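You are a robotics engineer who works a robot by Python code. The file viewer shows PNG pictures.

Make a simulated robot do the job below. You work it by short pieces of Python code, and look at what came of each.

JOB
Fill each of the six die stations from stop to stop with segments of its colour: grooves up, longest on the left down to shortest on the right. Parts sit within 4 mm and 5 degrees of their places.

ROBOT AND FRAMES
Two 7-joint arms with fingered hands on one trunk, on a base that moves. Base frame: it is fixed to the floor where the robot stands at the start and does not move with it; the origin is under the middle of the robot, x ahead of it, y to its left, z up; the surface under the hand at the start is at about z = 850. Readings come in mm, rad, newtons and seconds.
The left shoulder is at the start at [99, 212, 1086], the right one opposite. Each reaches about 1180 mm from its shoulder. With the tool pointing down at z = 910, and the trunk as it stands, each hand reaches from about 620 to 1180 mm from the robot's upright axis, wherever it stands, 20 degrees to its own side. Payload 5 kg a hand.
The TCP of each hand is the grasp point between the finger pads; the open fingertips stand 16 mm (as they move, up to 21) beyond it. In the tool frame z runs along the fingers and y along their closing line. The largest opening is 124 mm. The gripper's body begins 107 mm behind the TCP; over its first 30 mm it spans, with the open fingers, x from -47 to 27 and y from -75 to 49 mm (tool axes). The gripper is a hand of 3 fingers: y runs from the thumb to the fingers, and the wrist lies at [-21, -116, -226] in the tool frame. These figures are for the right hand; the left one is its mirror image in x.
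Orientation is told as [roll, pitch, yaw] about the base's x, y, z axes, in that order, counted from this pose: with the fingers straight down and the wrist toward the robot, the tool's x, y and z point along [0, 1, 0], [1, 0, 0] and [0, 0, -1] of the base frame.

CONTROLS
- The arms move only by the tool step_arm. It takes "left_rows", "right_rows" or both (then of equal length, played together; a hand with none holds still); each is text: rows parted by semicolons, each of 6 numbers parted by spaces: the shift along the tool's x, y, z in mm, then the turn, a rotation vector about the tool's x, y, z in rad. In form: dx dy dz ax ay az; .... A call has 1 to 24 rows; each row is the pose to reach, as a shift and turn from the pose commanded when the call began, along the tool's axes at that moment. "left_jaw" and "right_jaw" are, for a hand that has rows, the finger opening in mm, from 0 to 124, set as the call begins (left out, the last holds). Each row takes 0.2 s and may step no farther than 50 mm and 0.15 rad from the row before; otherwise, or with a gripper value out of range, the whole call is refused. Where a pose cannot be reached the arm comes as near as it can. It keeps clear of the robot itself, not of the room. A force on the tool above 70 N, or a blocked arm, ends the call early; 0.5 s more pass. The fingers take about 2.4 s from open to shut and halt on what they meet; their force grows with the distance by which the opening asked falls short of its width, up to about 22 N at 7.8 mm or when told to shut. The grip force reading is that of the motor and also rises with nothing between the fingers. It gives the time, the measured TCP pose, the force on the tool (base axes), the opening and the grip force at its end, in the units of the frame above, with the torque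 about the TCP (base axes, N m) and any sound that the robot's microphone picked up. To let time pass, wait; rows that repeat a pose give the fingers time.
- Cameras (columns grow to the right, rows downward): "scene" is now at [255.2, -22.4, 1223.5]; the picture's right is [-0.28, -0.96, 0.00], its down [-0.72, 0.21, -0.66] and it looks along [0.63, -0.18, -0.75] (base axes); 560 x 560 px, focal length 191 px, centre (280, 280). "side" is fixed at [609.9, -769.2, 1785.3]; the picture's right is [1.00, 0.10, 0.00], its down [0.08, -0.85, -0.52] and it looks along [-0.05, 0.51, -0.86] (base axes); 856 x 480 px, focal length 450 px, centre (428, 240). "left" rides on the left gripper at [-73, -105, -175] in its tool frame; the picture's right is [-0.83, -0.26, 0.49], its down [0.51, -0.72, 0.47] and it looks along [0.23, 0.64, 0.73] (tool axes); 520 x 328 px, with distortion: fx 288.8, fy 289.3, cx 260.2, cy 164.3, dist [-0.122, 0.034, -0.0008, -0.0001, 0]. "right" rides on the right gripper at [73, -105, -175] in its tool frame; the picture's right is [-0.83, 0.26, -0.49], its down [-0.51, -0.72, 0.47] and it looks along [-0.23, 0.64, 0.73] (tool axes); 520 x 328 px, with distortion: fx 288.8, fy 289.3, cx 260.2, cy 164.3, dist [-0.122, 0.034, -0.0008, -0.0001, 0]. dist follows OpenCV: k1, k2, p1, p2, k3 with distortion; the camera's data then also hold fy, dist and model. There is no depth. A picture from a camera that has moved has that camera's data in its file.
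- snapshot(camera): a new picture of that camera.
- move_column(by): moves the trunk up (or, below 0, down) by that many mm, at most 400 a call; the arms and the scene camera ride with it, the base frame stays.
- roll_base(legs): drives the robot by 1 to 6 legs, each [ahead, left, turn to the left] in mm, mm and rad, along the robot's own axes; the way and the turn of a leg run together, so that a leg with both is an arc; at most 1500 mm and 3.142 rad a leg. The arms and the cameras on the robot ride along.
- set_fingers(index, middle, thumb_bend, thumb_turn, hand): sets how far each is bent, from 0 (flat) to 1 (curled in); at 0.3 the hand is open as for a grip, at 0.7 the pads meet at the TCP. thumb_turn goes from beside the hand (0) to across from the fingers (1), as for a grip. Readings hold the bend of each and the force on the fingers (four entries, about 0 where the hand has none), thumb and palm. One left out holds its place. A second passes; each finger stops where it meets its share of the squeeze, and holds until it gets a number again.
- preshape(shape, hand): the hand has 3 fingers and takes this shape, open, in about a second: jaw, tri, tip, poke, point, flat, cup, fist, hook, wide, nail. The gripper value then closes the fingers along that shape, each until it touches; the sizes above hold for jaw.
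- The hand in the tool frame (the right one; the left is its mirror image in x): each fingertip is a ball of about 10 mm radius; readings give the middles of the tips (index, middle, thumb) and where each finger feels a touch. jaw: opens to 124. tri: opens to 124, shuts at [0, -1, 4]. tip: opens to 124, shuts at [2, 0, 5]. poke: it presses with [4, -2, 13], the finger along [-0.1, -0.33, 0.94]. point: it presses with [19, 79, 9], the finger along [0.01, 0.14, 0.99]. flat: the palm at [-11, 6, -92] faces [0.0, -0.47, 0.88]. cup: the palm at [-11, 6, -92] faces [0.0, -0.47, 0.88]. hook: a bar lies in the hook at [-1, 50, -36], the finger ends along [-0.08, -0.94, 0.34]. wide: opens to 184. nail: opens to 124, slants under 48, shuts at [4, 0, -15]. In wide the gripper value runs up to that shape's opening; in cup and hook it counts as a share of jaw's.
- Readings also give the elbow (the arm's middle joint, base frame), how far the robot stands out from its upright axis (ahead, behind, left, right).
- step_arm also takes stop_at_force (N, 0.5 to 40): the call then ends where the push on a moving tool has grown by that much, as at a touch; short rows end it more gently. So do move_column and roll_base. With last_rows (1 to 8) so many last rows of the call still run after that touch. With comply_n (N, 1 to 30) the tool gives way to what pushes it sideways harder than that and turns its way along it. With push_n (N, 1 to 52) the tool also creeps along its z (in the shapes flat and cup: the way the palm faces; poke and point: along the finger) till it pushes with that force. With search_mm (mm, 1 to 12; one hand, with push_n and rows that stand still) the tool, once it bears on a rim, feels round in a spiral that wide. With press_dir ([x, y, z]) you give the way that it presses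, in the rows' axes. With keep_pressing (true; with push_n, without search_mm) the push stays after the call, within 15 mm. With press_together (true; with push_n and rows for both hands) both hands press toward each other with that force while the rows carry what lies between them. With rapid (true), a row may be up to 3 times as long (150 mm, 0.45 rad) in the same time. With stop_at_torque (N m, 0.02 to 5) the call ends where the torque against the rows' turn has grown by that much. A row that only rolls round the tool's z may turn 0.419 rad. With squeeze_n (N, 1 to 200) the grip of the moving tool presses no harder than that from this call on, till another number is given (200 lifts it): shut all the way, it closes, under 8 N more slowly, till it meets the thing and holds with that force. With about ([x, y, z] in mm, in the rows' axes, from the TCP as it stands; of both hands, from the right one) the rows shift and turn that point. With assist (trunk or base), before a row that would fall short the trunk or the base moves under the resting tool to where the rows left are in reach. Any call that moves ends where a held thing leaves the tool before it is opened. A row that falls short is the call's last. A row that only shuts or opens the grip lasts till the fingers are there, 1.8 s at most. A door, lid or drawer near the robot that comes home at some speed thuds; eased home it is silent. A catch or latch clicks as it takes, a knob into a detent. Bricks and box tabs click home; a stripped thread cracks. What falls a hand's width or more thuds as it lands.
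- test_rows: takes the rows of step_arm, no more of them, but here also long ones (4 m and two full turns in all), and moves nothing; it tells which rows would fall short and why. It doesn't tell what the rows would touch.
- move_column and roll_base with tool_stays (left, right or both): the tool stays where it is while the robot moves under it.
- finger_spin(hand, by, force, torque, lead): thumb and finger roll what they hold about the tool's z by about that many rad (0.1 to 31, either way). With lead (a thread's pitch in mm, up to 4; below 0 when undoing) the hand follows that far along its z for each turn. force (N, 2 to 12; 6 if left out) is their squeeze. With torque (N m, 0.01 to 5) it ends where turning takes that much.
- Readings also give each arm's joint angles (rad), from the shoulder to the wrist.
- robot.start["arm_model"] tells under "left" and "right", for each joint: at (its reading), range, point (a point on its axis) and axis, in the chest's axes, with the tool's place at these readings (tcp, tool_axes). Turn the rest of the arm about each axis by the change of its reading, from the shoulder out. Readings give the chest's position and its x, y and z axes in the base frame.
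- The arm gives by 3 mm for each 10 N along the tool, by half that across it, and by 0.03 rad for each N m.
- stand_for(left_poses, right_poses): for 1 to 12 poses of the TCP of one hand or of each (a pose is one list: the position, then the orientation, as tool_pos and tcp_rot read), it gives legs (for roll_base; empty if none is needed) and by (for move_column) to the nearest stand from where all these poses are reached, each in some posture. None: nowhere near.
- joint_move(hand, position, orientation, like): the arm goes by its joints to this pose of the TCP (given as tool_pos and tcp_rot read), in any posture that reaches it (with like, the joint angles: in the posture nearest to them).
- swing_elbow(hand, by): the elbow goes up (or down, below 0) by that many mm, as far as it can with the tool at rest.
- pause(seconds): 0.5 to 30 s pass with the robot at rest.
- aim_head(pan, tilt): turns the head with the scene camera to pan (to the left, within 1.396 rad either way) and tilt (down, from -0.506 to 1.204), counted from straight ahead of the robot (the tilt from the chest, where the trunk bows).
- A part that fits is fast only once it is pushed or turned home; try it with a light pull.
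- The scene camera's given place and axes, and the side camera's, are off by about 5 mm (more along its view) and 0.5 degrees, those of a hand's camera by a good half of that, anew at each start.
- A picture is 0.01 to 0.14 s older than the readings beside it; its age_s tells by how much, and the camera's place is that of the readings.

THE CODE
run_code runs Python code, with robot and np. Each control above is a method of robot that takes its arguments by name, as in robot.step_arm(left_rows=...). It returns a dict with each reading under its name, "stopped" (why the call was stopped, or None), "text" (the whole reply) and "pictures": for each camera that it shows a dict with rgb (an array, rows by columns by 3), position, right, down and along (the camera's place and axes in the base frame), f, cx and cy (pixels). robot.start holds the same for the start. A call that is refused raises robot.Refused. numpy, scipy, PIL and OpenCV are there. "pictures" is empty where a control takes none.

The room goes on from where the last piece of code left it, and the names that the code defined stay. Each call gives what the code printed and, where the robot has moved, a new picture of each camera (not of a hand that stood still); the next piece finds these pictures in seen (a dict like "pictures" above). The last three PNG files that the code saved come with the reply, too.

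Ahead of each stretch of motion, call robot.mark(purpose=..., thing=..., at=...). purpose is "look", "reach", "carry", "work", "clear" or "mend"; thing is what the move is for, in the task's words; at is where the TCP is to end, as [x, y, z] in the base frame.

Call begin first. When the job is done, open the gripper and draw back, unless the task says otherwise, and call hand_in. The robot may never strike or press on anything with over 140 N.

Request:
begin()

```text
The code runs in /workdir/runs/start0.
time_s: 0.0
left_tool_pos: [589.2, 117.8, 1080.4]
left_tcp_rot: [0.001, 0.001, 0.0]
left_ft_force: [0.1, 0.0, 0.5]
left_wrist_torque: [0.05, -0.01, 0.02]
left_grip_width: 123.7
left_grasp_force: 0.0
left_shape: jaw
left_bend: [0.3, 0.3, 0.3, 0.97]
left_finger forces: [0.1, 0.0, 0.0, 0.1, 0.1, 0.1]
left_fingertips: [[-9.1, 70.8, 3.5], [15.7, 72.5, 5.3], [0.4, -71.6, 1.2]]
left_joint angles: [2.114, 0.756, -0.864, 2.307, 1.264, -2.011, 1.297]
left_elbow: [465.0, 518.8, 1077.1]
right_tool_pos: [545.8, -401.6, 1099.7]
right_tcp_rot: [-0.001, 0.0, -0.001]
right_ft_force: [-0.3, -0.3, 0.5]
right_wrist_torque: [-0.01, 0.03, -0.01]
right_grip_width: 123.8
right_grasp_force: 0.0
right_shape: jaw
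right_bend: [0.3, 0.3, 0.3, 0.97]
right_finger forces: [0.0, 0.0, 0.0, 0.1, 0.1, 0.0]
right_fingertips: [[8.3, 70.9, 3.7], [-16.1, 72.4, 5.1], [-0.2, -71.7, 1.8]]
right_joint angles: [0.731, 1.648, 0.489, 2.258, 1.585, -1.484, 0.724]
right_elbow: [125.6, -688.3, 1145.3]
trunk travel left (down, up): [-275.0, 288.0]
robot x, y, heading: [-1.4, 2.0, -0.003]
stands out: [685.0, 297.0, 612.0, 772.0]
chest position: [82.7, -1.0, 1097.4]
chest axes: [[0.8074, 0.0, -0.59], [0.0, 1.0, 0.0], [0.59, 0.0, 0.8074]]
head pan, tilt: [-0.281, 0.85]
at 0 s; pictures: scene, right, left, side
```

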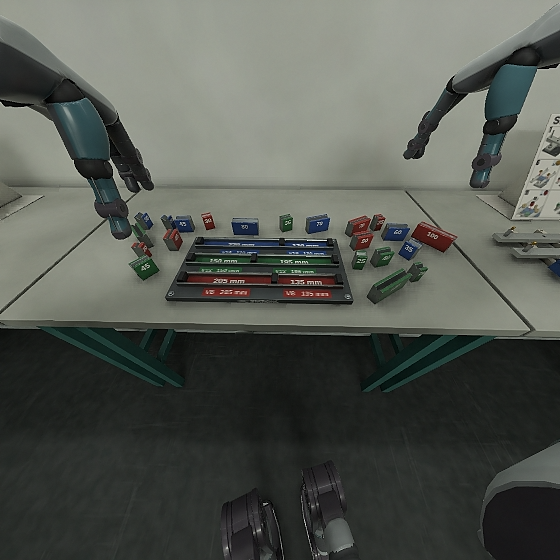

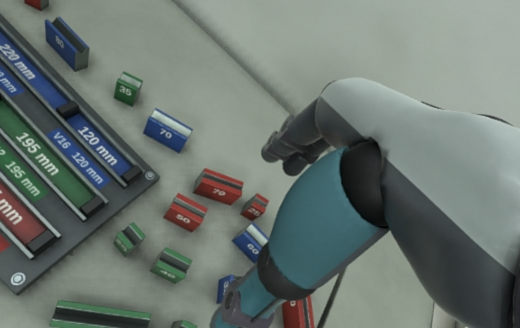

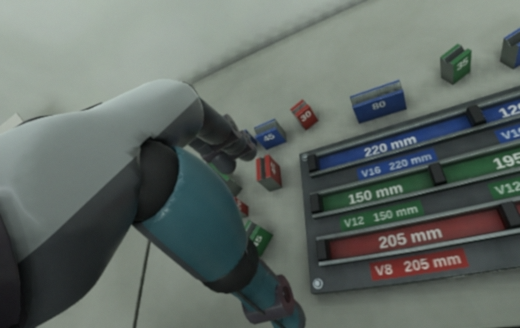

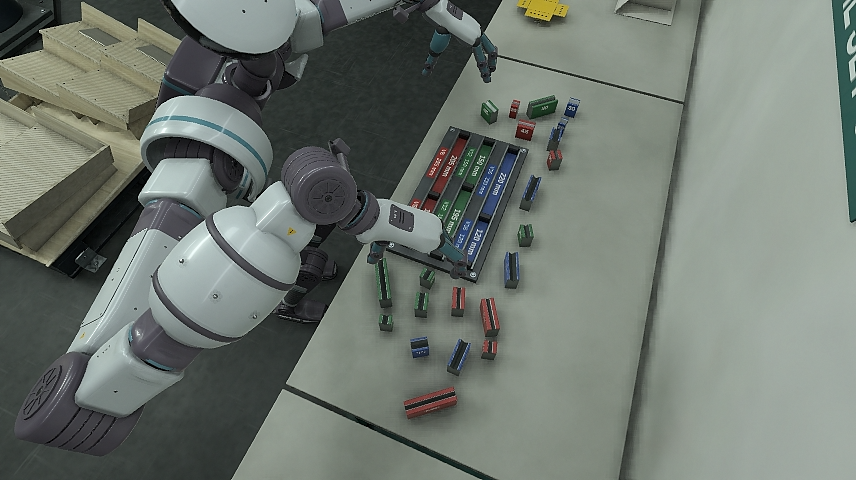

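```python
import cv2, json, time
from PIL import Image
print(robot.start.keys())
P=robot.start['pictures']
for k,v in P.items():
    print(k,{a:(b if a!='rgb' else b.shape) for a,b in v.items()})
def crop(p,x0,y0,x1,y1,s,name):
    im=p['rgb'][y0:y1,x0:x1]
    im=cv2.resize(im,None,fx=s,fy=s,interpolation=cv2.INTER_CUBIC)
    Image.fromarray(im).save(name)
crop(P['scene'],120,195,300,315,7,'a.png')
crop(P['scene'],290,195,470,315,7,'b.png')
crop(P['side'],360,80,600,430,4,'c.png')
print(robot.start['arm_model'])
```

```text
dict_keys(['stopped', 'text', 'time_s', 'left_tool_pos', 'left_tcp_rot', 'left_ft_force', 'left_wrist_torque', 'left_grip_width', 'left_grasp_force', 'left_shape', 'left_bend', 'left_finger forces', 'left_fingertips', 'left_joint angles', 'left_elbow', 'right_tool_pos', 'right_tcp_rot', 'right_ft_force', 'right_wrist_torque', 'right_grip_width', 'right_grasp_force', 'right_shape', 'right_bend', 'right_finger forces', 'right_fingertips', 'right_joint angles', 'right_elbow', 'trunk travel left (down, up)', 'robot x, y, heading', 'stands out', 'chest position', 'chest axes', 'head pan, tilt', 'pictures', 'arm_model'])
scene {'position': array([ 255.2,  -22.4, 1223.5]), 'right': array([-0.2774, -0.9608,  0.    ]), 'down': array([-0.7213,  0.2083, -0.6606]), 'along': array([ 0.6346, -0.1832, -0.7508]), 'f': 191.0, 'cx': 280.0, 'cy': 280.0, 'age_s': 0.045, 'rgb': (560, 560, 3)}
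right {'position': array([ 439.5, -327.7, 1275. ]), 'right': array([ 0.2606, -0.83  ,  0.4931]), 'down': array([-0.7215, -0.5068, -0.4716]), 'along': array([ 0.6414, -0.2329, -0.731 ]), 'f': 288.8, 'cx': 260.2, 'cy': 164.3, 'fy': 289.3, 'dist': array([-1.22e-01,  3.40e-02, -8.00e-04, -1.00e-04,  0.00e+00]), 'model': 'radial', 'age_s': 0.05, 'rgb': (328, 520, 3)}
left {'position': array([ 484.2,   44.6, 1255.7]), 'right': array([-0.2616, -0.8311, -0.4907]), 'down': array([-0.7214,  0.5061, -0.4725]), 'along': array([ 0.6411,  0.2303, -0.7321]), 'f': 288.8, 'cx': 260.2, 'cy': 164.3, 'fy': 289.3, 'dist': array([-1.22e-01,  3.40e-02, -8.00e-04, -1.00e-04,  0.00e+00]), 'model': 'radial', 'age_s': 0.021, 'rgb': (328, 520, 3)}
side {'position': array([ 609.9, -769.2, 1785.3]), 'right': array([0.9954, 0.0958, 0.    ]), 'down': array([ 0.082 , -0.8519, -0.5172]), 'along': array([-0.0496,  0.5148, -0.8559]), 'f': 450.4, 'cx': 428.0, 'cy': 240.0, 'age_s': 0.094, 'rgb': (480, 856, 3)}
{'left': {'at': [2.11272, 0.7552, -0.86481, 2.30767, 1.26362, -2.0101, 1.29626], 'range': [[-1.15192, 2.96706], [-0.40143, 2.56563], [-2.56563, 2.56563], [0.03491, 2.51327], [-2.86234, 2.86234], [-2.00713, 2.00713], [-3.00197, 3.00197]], 'point': [[20.0, 127.9, 0.0], [20.0, 211.7, 0.0], [109.5, 310.1, 53.9], [322.4, 519.8, 209.3], [294.2, 401.6, 289.8], [193.3, 140.0, 397.5], [245.9, 140.0, 381.6]], 'axis': [[0.0, -1.0, 0.0], [-0.5158, 0.0, 0.8567], [-0.6237, -0.6855, -0.3756], [0.7735, -0.4724, -0.4224], [0.3361, 0.8709, -0.3585], [-0.2783, -0.2718, -0.9212], [-0.9573, 0.0001, 0.2891]], 'slides': [False, False, False, False, False, False, False], 'tcp': [419.9, 118.6, 283.9], 'tool_axes': [[-0.0001, 1.0, -0.0008], [0.807, 0.0005, 0.5905], [0.5905, -0.0006, -0.807]]}, 'right': {'at': [0.73094, 1.64777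, 0.48887, 2.25758, 1.58458, -1.48388, 0.72449], 'range': [[-1.15192, 2.96706], [-0.40143, 2.56563], [-2.56563, 2.56563], [0.03491, 2.51327], [-2.86234, 2.86234], [-2.00713, 2.00713], [-3.00197, 3.00197]], 'point': [[20.0, -128.0, 0.0], [20.0, -211.7, 0.0], [12.6, -354.8, 8.2], [7.8, -687.4, 61.1], [56.5, -621.0, 181.4], [146.4, -422.8, 388.3], [199.0, -422.8, 372.3]], 'axis': [[0.0, -1.0, 0.0], [-0.7446, 0.0, -0.6675], [-0.0513, -0.997, 0.0573], [-0.9373, 0.0679, 0.3419], [0.2992, 0.6601, 0.689], [0.1918, -0.7489, 0.6343], [0.9571, -0.0001, -0.2896]], 'slides': [False, False, False, False, False, False, False], 'tcp': [372.9, -401.4, 274.6], 'tool_axes': [[0.0002, 1.0, 0.0001], [0.8073, -0.0002, 0.5901], [0.5901, 0.0, -0.8073]]}}
at 0 s; pictures: a.png, b.png, c.png
```

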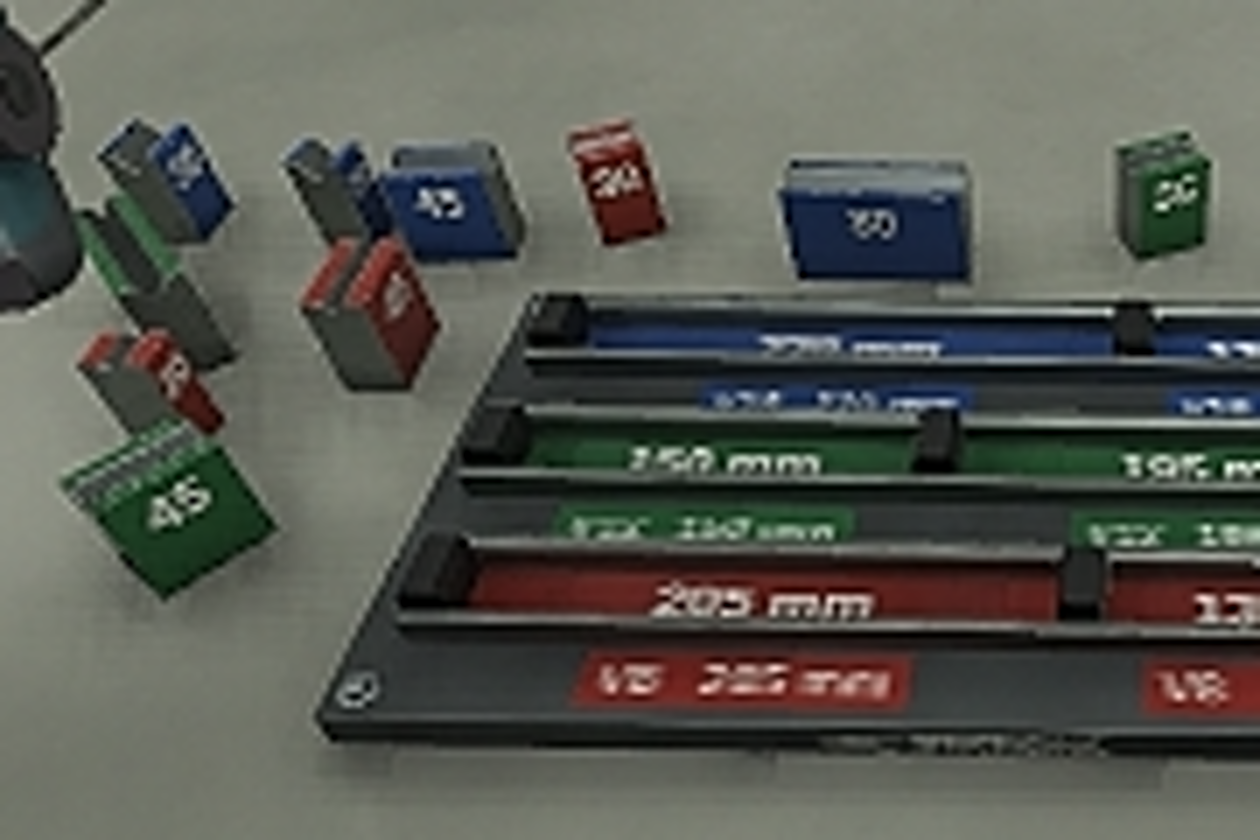

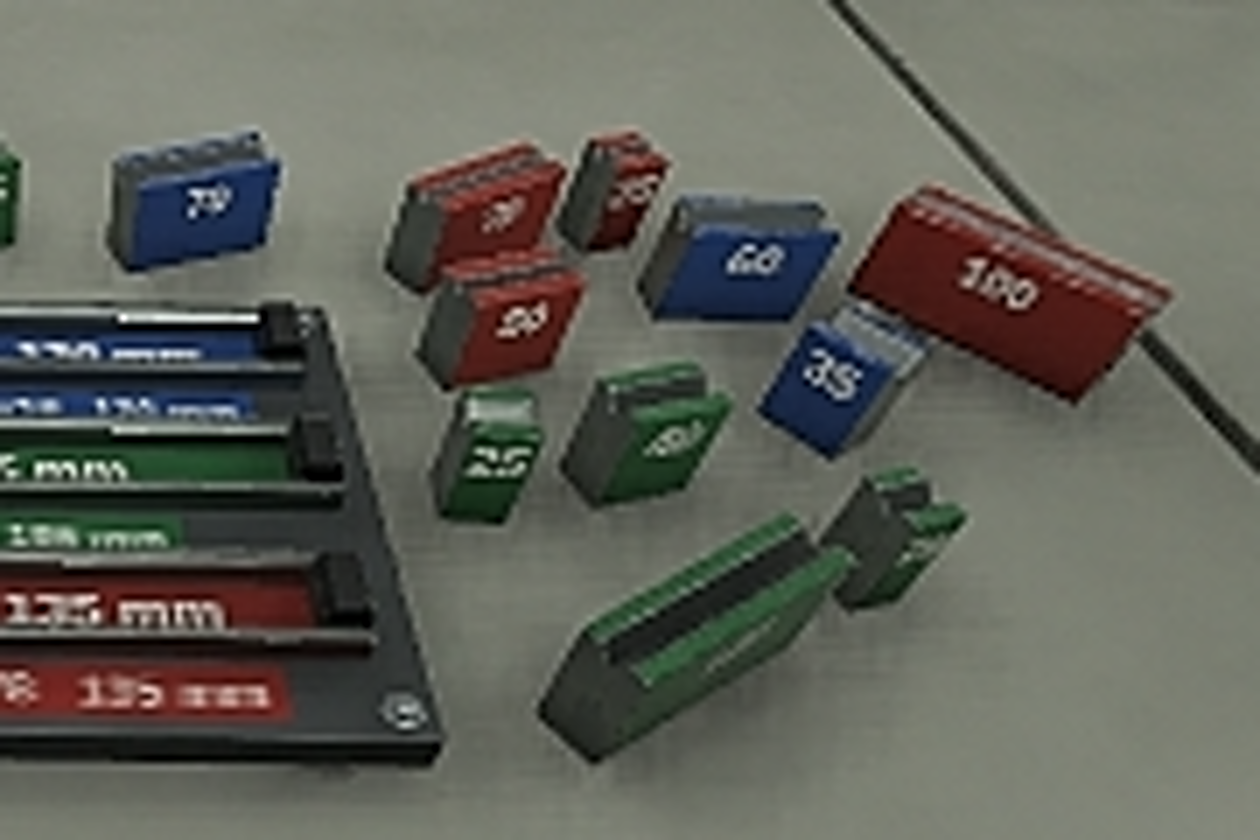

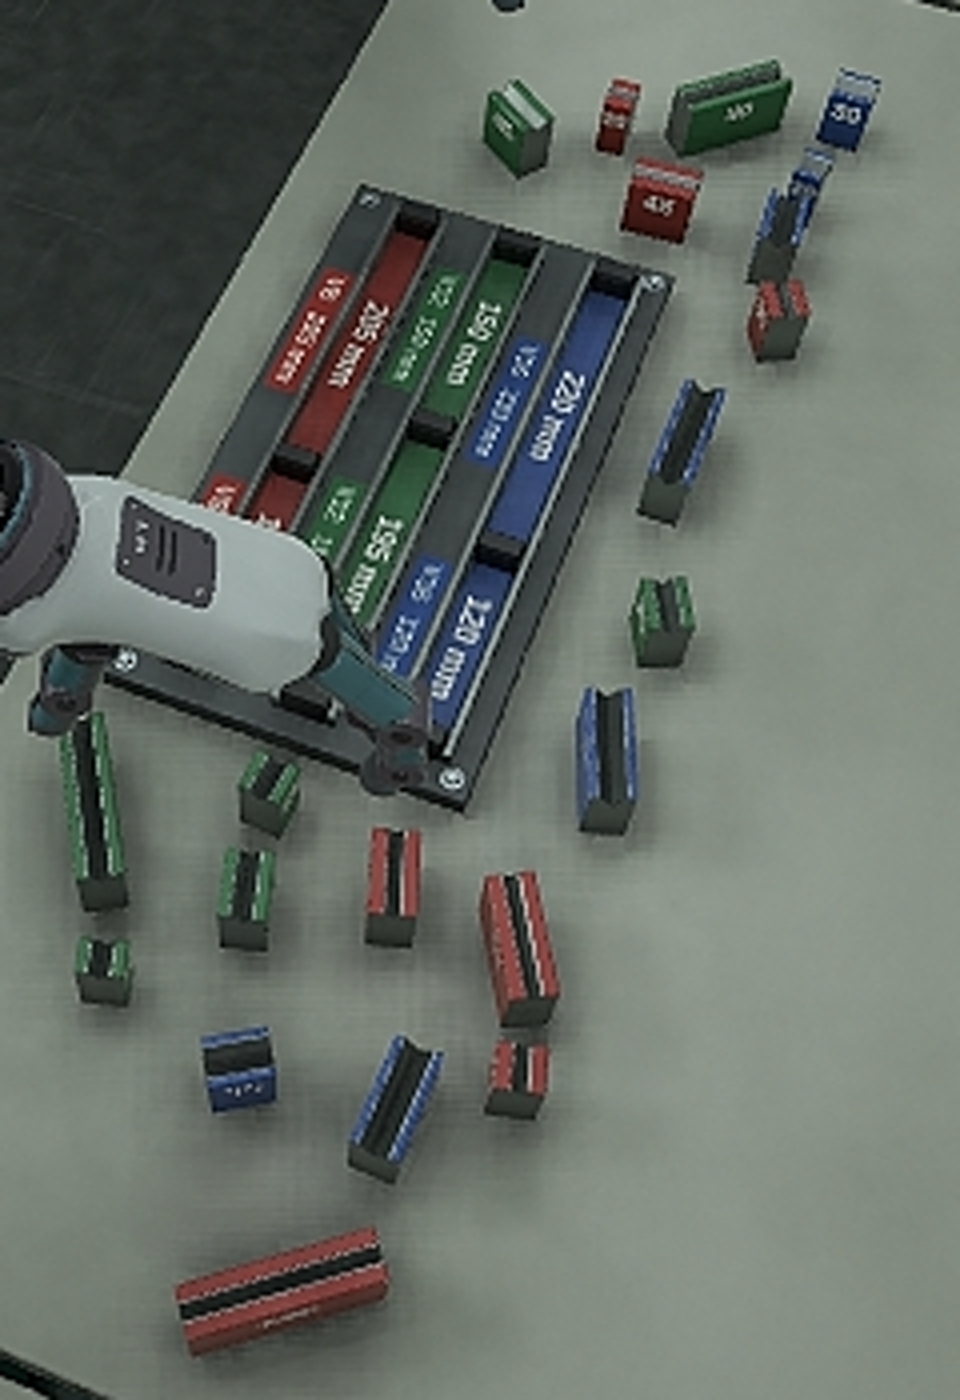

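```python
from scipy.spatial.transform import Rotation as Rot
from scipy.optimize import least_squares
np.set_printoptions(precision=2,suppress=True,linewidth=160)
def camR(p):
    R=np.array([p['right'],p['down'],p['along']],float)
    u,s,vt=np.linalg.svd(R); return u@vt
def proj(p,X):
    X=np.atleast_2d(np.asarray(X,float))
    c=(X-p['position'])@camR(p).T
    x=c[:,0]/c[:,2]; y=c[:,1]/c[:,2]
    if 'dist' in p:
        k1,k2,p1,p2,k3=p['dist']; r2=x*x+y*y
        r2c=np.minimum(r2,2.0)
        d=1+k1*r2c+k2*r2c**2+k3*r2c**3
        x,y=x*d+2*p1*x*y+p2*(r2+2*x*x), y*d+p1*(r2+2*y*y)+2*p2*x*y
    return np.c_[p['cx']+p['f']*x,p['cy']+p.get('fy',p['f'])*y]
def ray(p,uv):
    u,v=uv
    x=(u-p['cx'])/p['f']; y=(v-p['cy'])/p.get('fy',p['f'])
    if 'dist' in p:
        k1,k2,p1,p2,k3=p['dist']; x0,y0=x,y
        for i in range(20):
            r2=x*x+y*y; d=1+k1*r2+k2*r2*r2
            x=(x0-2*p1*x*y-p2*(r2+2*x*x))/d; y=(y0-p1*(r2+2*y*y)-2*p2*x*y)/d
    d=camR(p).T@np.array([x,y,1.]); return d/np.linalg.norm(d)
def onz(p,uv,z):
    d=ray(p,uv); return p['position']+d*(z-p['position'][2])/d[2]
def tri(obs):
    A=np.zeros((3,3)); b=np.zeros(3)
    for p,uv in obs:
        d=ray(p,uv); M=np.eye(3)-np.outer(d,d); A+=M; b+=M@p['position']
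    X=np.linalg.solve(A,b)
    return X,[ (proj(p,X)[0]-uv).round(1) for p,uv in obs]
crop(P['right'],0,0,320,328,4,'a.png')
crop(P['left'],200,20,520,328,4,'b.png')
crop(P['scene'],155,225,365,315,7,'c.png')
```

```text
at 0 s; pictures: a.png, b.png, c.png
```

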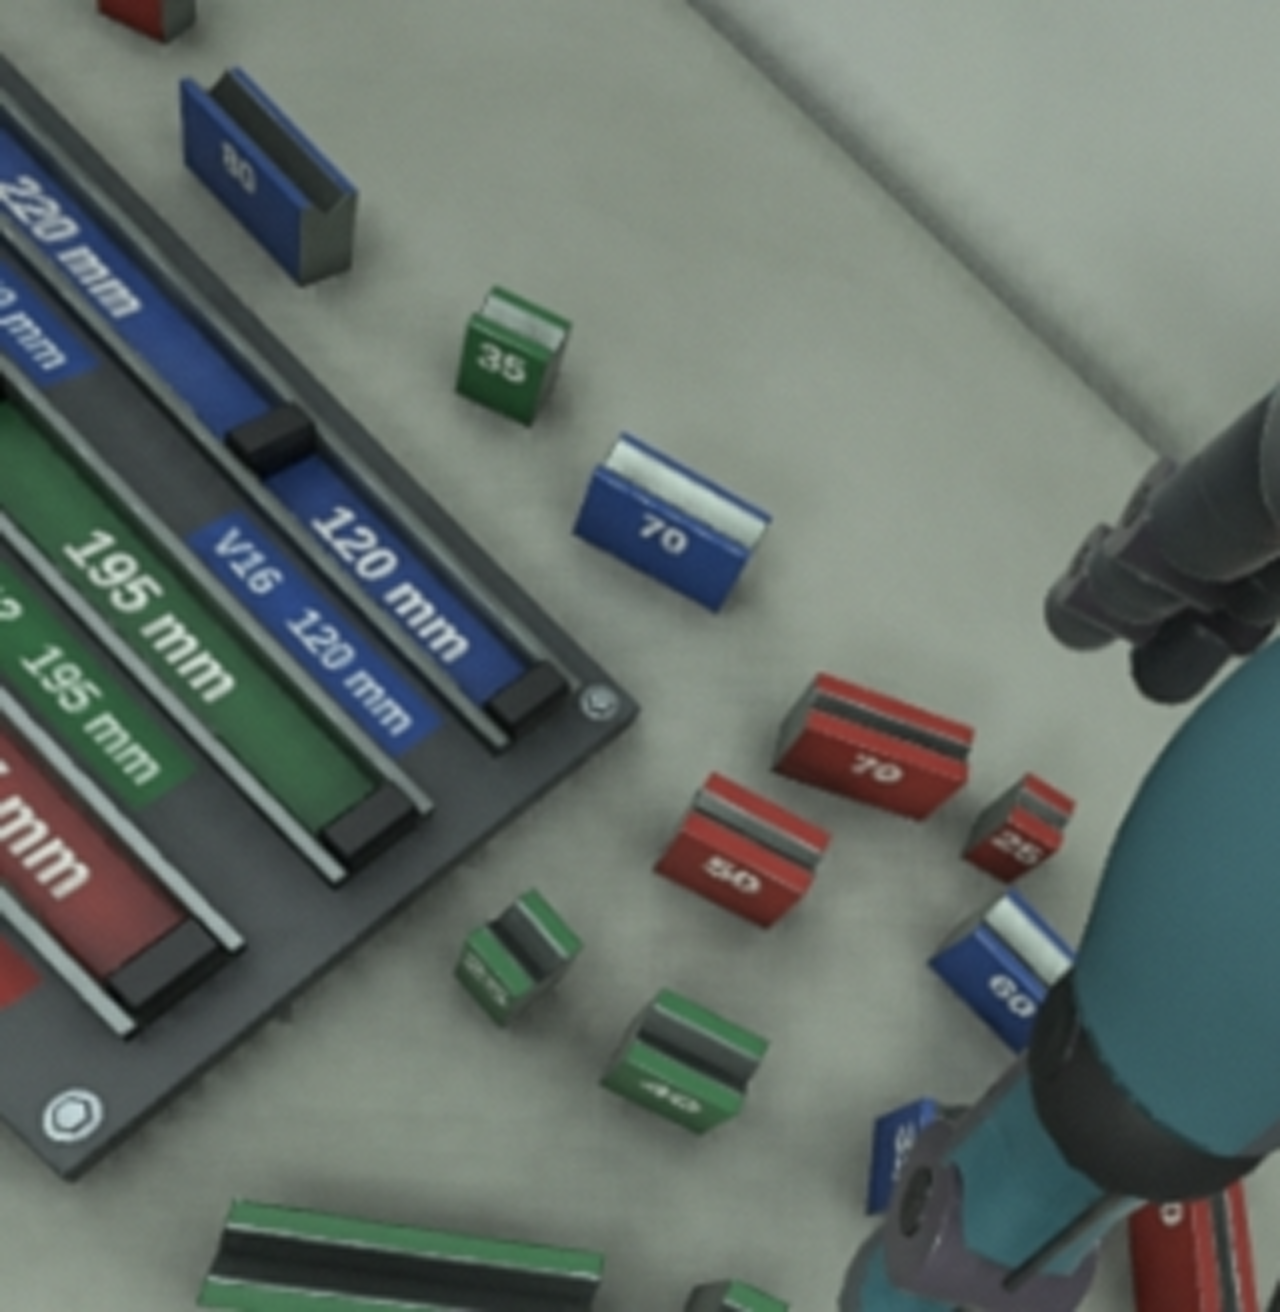

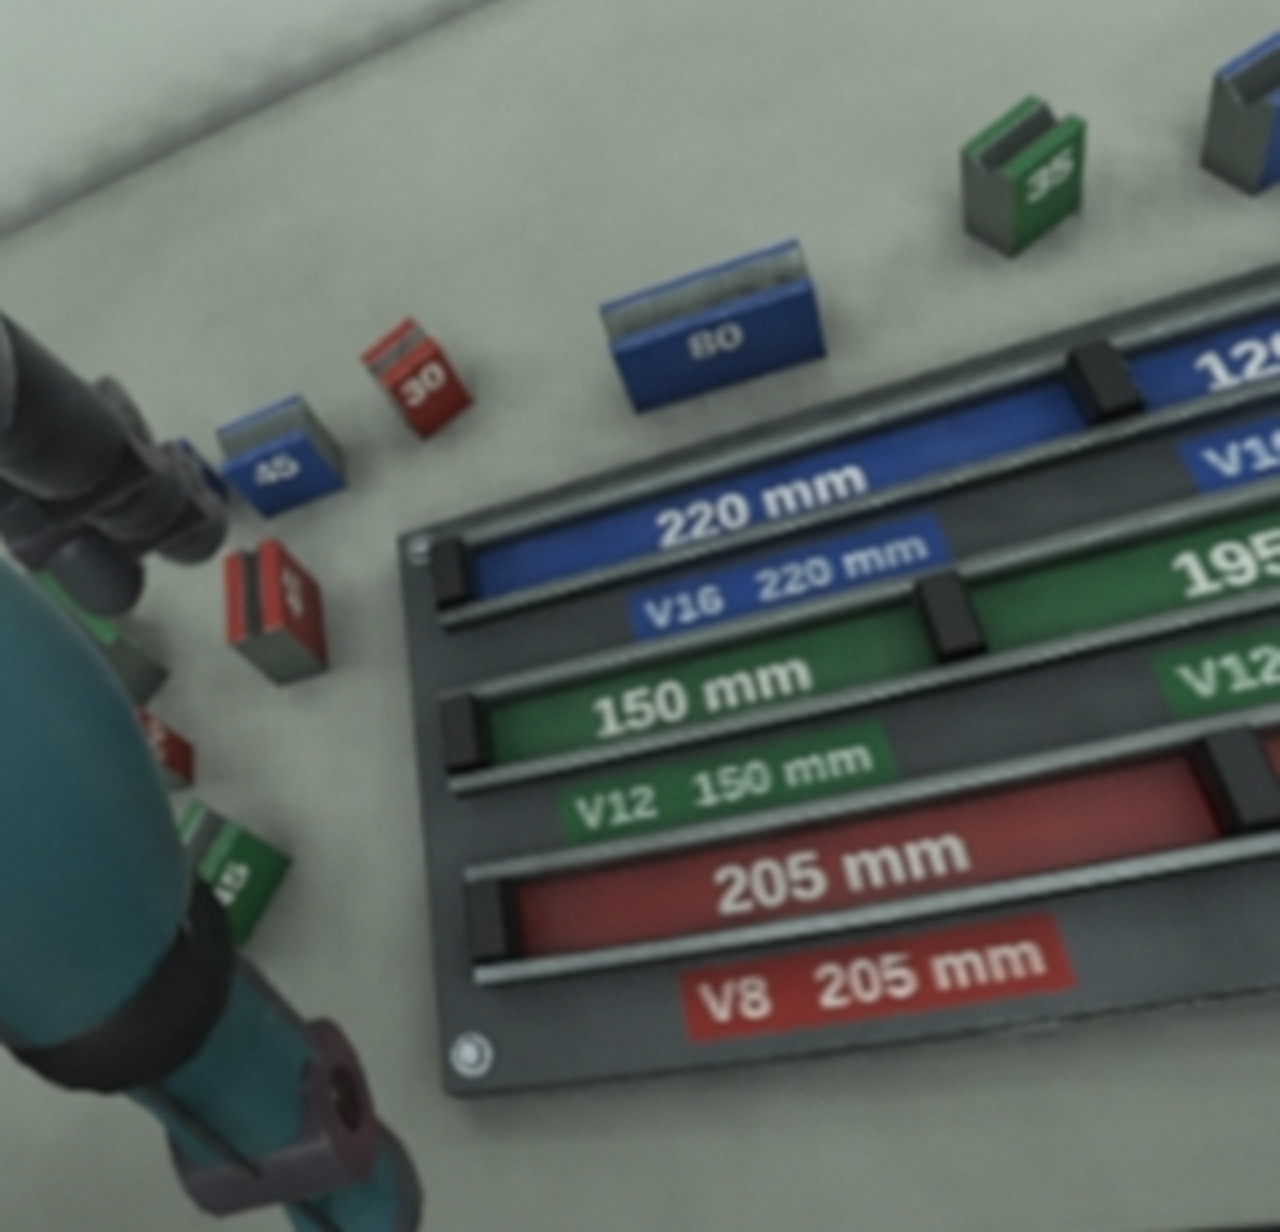

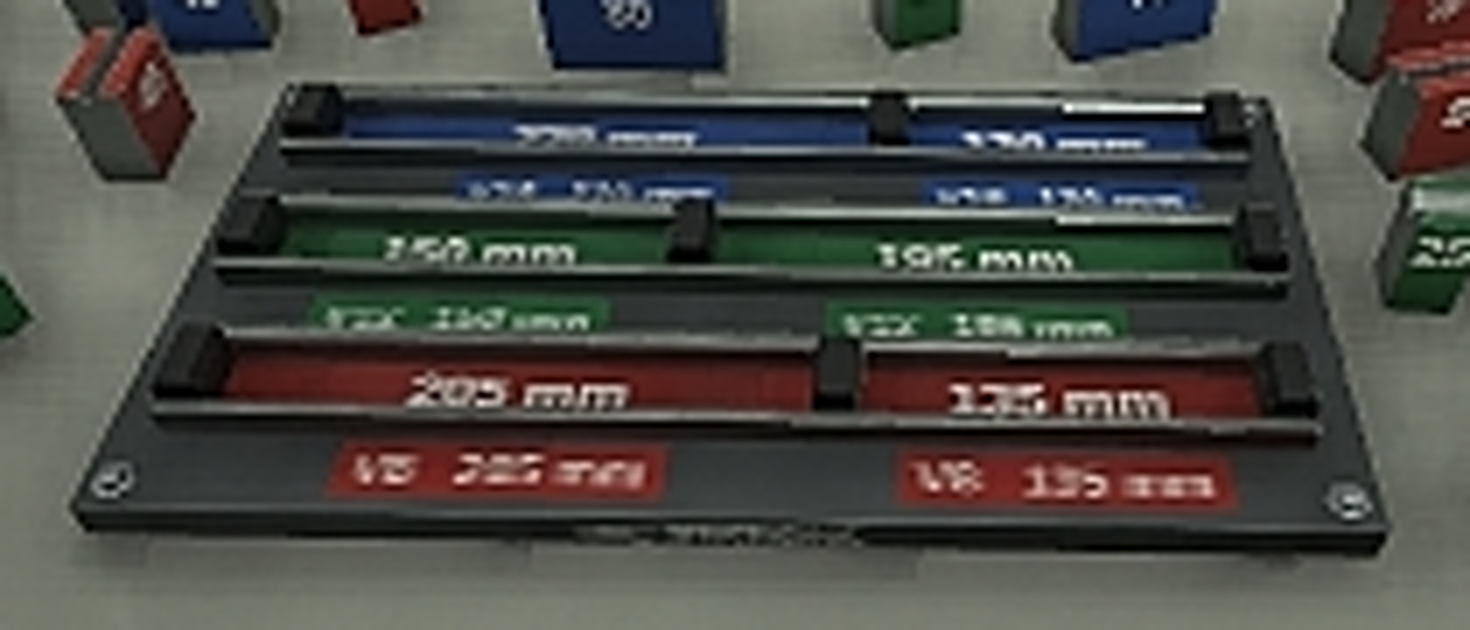

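```python
S,Rr,Ll,D=P['scene'],P['right'],P['left'],P['side']
def r_(x,y): return (Rr,np.array([x/4,y/4]))
def l_(x,y): return (Ll,np.array([200+x/4,20+y/4]))
def sc_(x,y): return (S,np.array([155+x/7,225+y/7]))
def sa_(x,y): return (S,np.array([120+x/7,195+y/7]))
def sb_(x,y): return (S,np.array([290+x/7,195+y/7]))
def d_(x,y): return (D,np.array([360+x/4,80+y/4]))
pts={'NL':[sc_(112,480),l_(470,1055),d_(370,200)],
'NR':[sc_(1349,501),r_(73,1115),d_(126,660)],
'FR':[sc_(1250,113),r_(598,702),d_(452,778)],
'FL':[l_(419,549),d_(653,283)],
'b80 tnl':[r_(181,80),l_(613,350),sa_(780,192)],
'b80 tfl':[r_(236,68),l_(601,305),sa_(790,160)],
'b80 tfr':[r_(357,192),l_(798,240),sa_(967,163)],
'b80 tnr':[r_(303,207),l_(813,283),sa_(970,197)],
'b80 bnr':[r_(303,285),l_(826,356),sa_(970,282),d_(639,513)],
'b80 bnl':[r_(185,162),l_(636,412),sa_(796,279)],
}
X={}
for k,o in pts.items():
    X[k],e=tri(o); print(k,X[k],e)
print(np.linalg.norm(X['NL']-X['NR']),np.linalg.norm(X['FL']-X['FR']),np.linalg.norm(X['NL']-X['FL']),np.linalg.norm(X['NR']-X['FR']))
d=X['NL']-X['NR']; print(np.arctan2(d[1],d[0])-np.pi/2)
d=X['FL']-X['FR']; print(np.arctan2(d[1],d[0])-np.pi/2)
```

```text
NL [590.5  149.36 863.96] [array([-0.2, -0.3]), array([0.1, 0.5]), array([0. , 0.2])]
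NR [ 466.63 -240.39  869.42] [array([-2.2, -0.9]), array([ 4. , -0.2]), array([-2.4, -0.2])]
FR [ 661.74 -301.2   870.18] [array([-2. , -0.4]), array([3.2, 0. ]), array([-2.5,  0.3])]
FL [786.03  88.34 867.21] [array([-0.1, -0.1]), array([-0.1,  0.1])]
b80 tnl [792.74 -20.91 901.47] [array([ 0.8, -0.8]), array([ 1.7, -0.1]), array([-0.8,  0.3])]
b80 tfl [815.28 -28.16 902.37] [array([ 0.9, -1.2]), array([1.8, 0. ]), array([-0.7,  0.4])]
b80 tfr [ 791.9  -102.66  901.28] [array([ 0.9, -1. ]), array([ 2.4, -0.7]), array([-1.1,  0.6])]
b80 tnr [768.85 -96.15 900.9 ] [array([ 1.6, -0. ]), array([ 3.7, -0.5]), array([-2.1,  0.1])]
b80 bnr [774.45 -94.75 853.07] [array([ 2.1, -0.5]), array([ 1.1, -0.5]), array([-1.5,  0.1]), array([-1.3,  0.5])]
b80 bnl [794.27 -19.87 856.88] [array([ 1. , -0.5]), array([1.5, 0.7]), array([-0.8, -0.1])]
409.00146589526804 408.8997963839675 204.85327754592808 204.3744680030329
-0.30774350557745866
-0.308855979181605
at 0 s; pictures: none, as the robot has not moved
```

```python
g0={'g45':((503,88),(536,125)),'r20':((610,92),(637,95)),'g80':((680,100),(786,70)),'b30':((838,80),(878,88)),'r45':((634,170),(700,181)),'b20':((803,162),(832,168)),'b45':((793,190),(776,235)),'r30':((782,283),(783,318)),'b80':((705,385),(668,483)),'g35':((664,578),(668,627)),'b70':((610,688),(610,800)),'g25':((282,757),(263,797)),'g40':((252,850),(243,920)),'g100':((80,713),(103,878)),'g20':((102,938),(103,975)),'r50':((397,828),(392,915)),'r70':((510,873),(534,997)),'r25':((525,1043),(520,1090)),'b35':((203,1060),(272,1050)),'b60':((420,1043),(375,1155)),'r100':((180,1310),(383,1252))}
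seg0={}
for k,(a,b) in g0.items():
    A=onz(*d_(*a),901);B=onz(*d_(*b),901)
    d=B-A; yaw=np.arctan2(d[1],d[0])-np.pi/2
    yaw=(yaw+0.308+np.pi/2)%np.pi-np.pi/2-0.308
    seg0[k]=np.array([*(A+B)[:2]/2,yaw]); print(k,seg0[k],round(np.linalg.norm(d),1),round(np.degrees(yaw+0.308)))
# rectified holder views
HC=(X['NL']+X['NR']+X['FL']+X['FR'])/4; HY=-0.308
def rect(p,z,u0,u1,v0,v1,s,C=None,yaw=None):
    C=HC if C is None else C; yaw=HY if yaw is None else yaw
    eu=np.array([np.sin(yaw),-np.cos(yaw),0]); ev=np.array([np.cos(yaw),np.sin(yaw),0])
    U,V=np.meshgrid(u0+(np.arange(int((u1-u0)*s))+.5)/s,v1-(np.arange(int((v1-v0)*s))+.5)/s)
    W=np.array([C[0],C[1],z])+U[...,None]*eu+V[...,None]*ev
    uv=proj(p,W.reshape(-1,3)).reshape(*U.shape,2).astype(np.float32)-0.5
    return cv2.remap(p['rgb'],uv[...,0],uv[...,1],cv2.INTER_CUBIC)
Image.fromarray(np.vstack([rect(Ll,875,-225,225,-120,120,3),rect(Rr,875,-225,225,-120,120,3)])).save('a.png')
Image.fromarray(np.vstack([rect(S,875,-225,225,-120,120,3),rect(D,875,-225,225,-120,120,3)])).save('b.png')
print(HC)
```

```text
g45 [688.95 212.8    0.6 ] 42.1 52
r20 [761.4  232.69  -1.64] 18.9 -76
g80 [838.49 248.81  -1.11] 84.4 -46
b30 [925.98 258.16  -1.77] 28.0 -84
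r45 [790.41 155.42  -1.71] 44.9 -80
b20 [892.81 175.23  -1.77] 19.7 -84
b45 [868.23 128.64  -0.31] 44.6 0
r30 [862.96  50.01  -0.03] 30.1 16
b80 [798.87 -64.53  -0.3 ] 82.2 0
g35 [ 784.02 -189.89    0.05] 33.7 21
b70 [ 751.58 -285.73   -0.  ] 70.4 18
g25 [ 567.39 -324.54   -0.31] 26.6 0
g40 [ 560.29 -389.32   -0.02] 40.3 17
g100 [ 469.88 -344.      0.27] 101.5 33
g20 [ 489.57 -436.5     0.17] 20.3 27
r50 [ 637.36 -373.98    0.01] 50.4 18
r70 [ 705.65 -403.19    0.21] 69.2 29
r25 [ 707.75 -474.03   -0.08] 24.5 13
b35 [ 564.81 -481.93   -1.33] 35.1 -58
b60 [ 646.46 -496.14   -0.31] 61.4 0
r100 [ 597.39 -588.6    -1.21] 99.4 -52
[626.23 -75.97 867.69]
at 0 s; pictures: a.png, b.png
```

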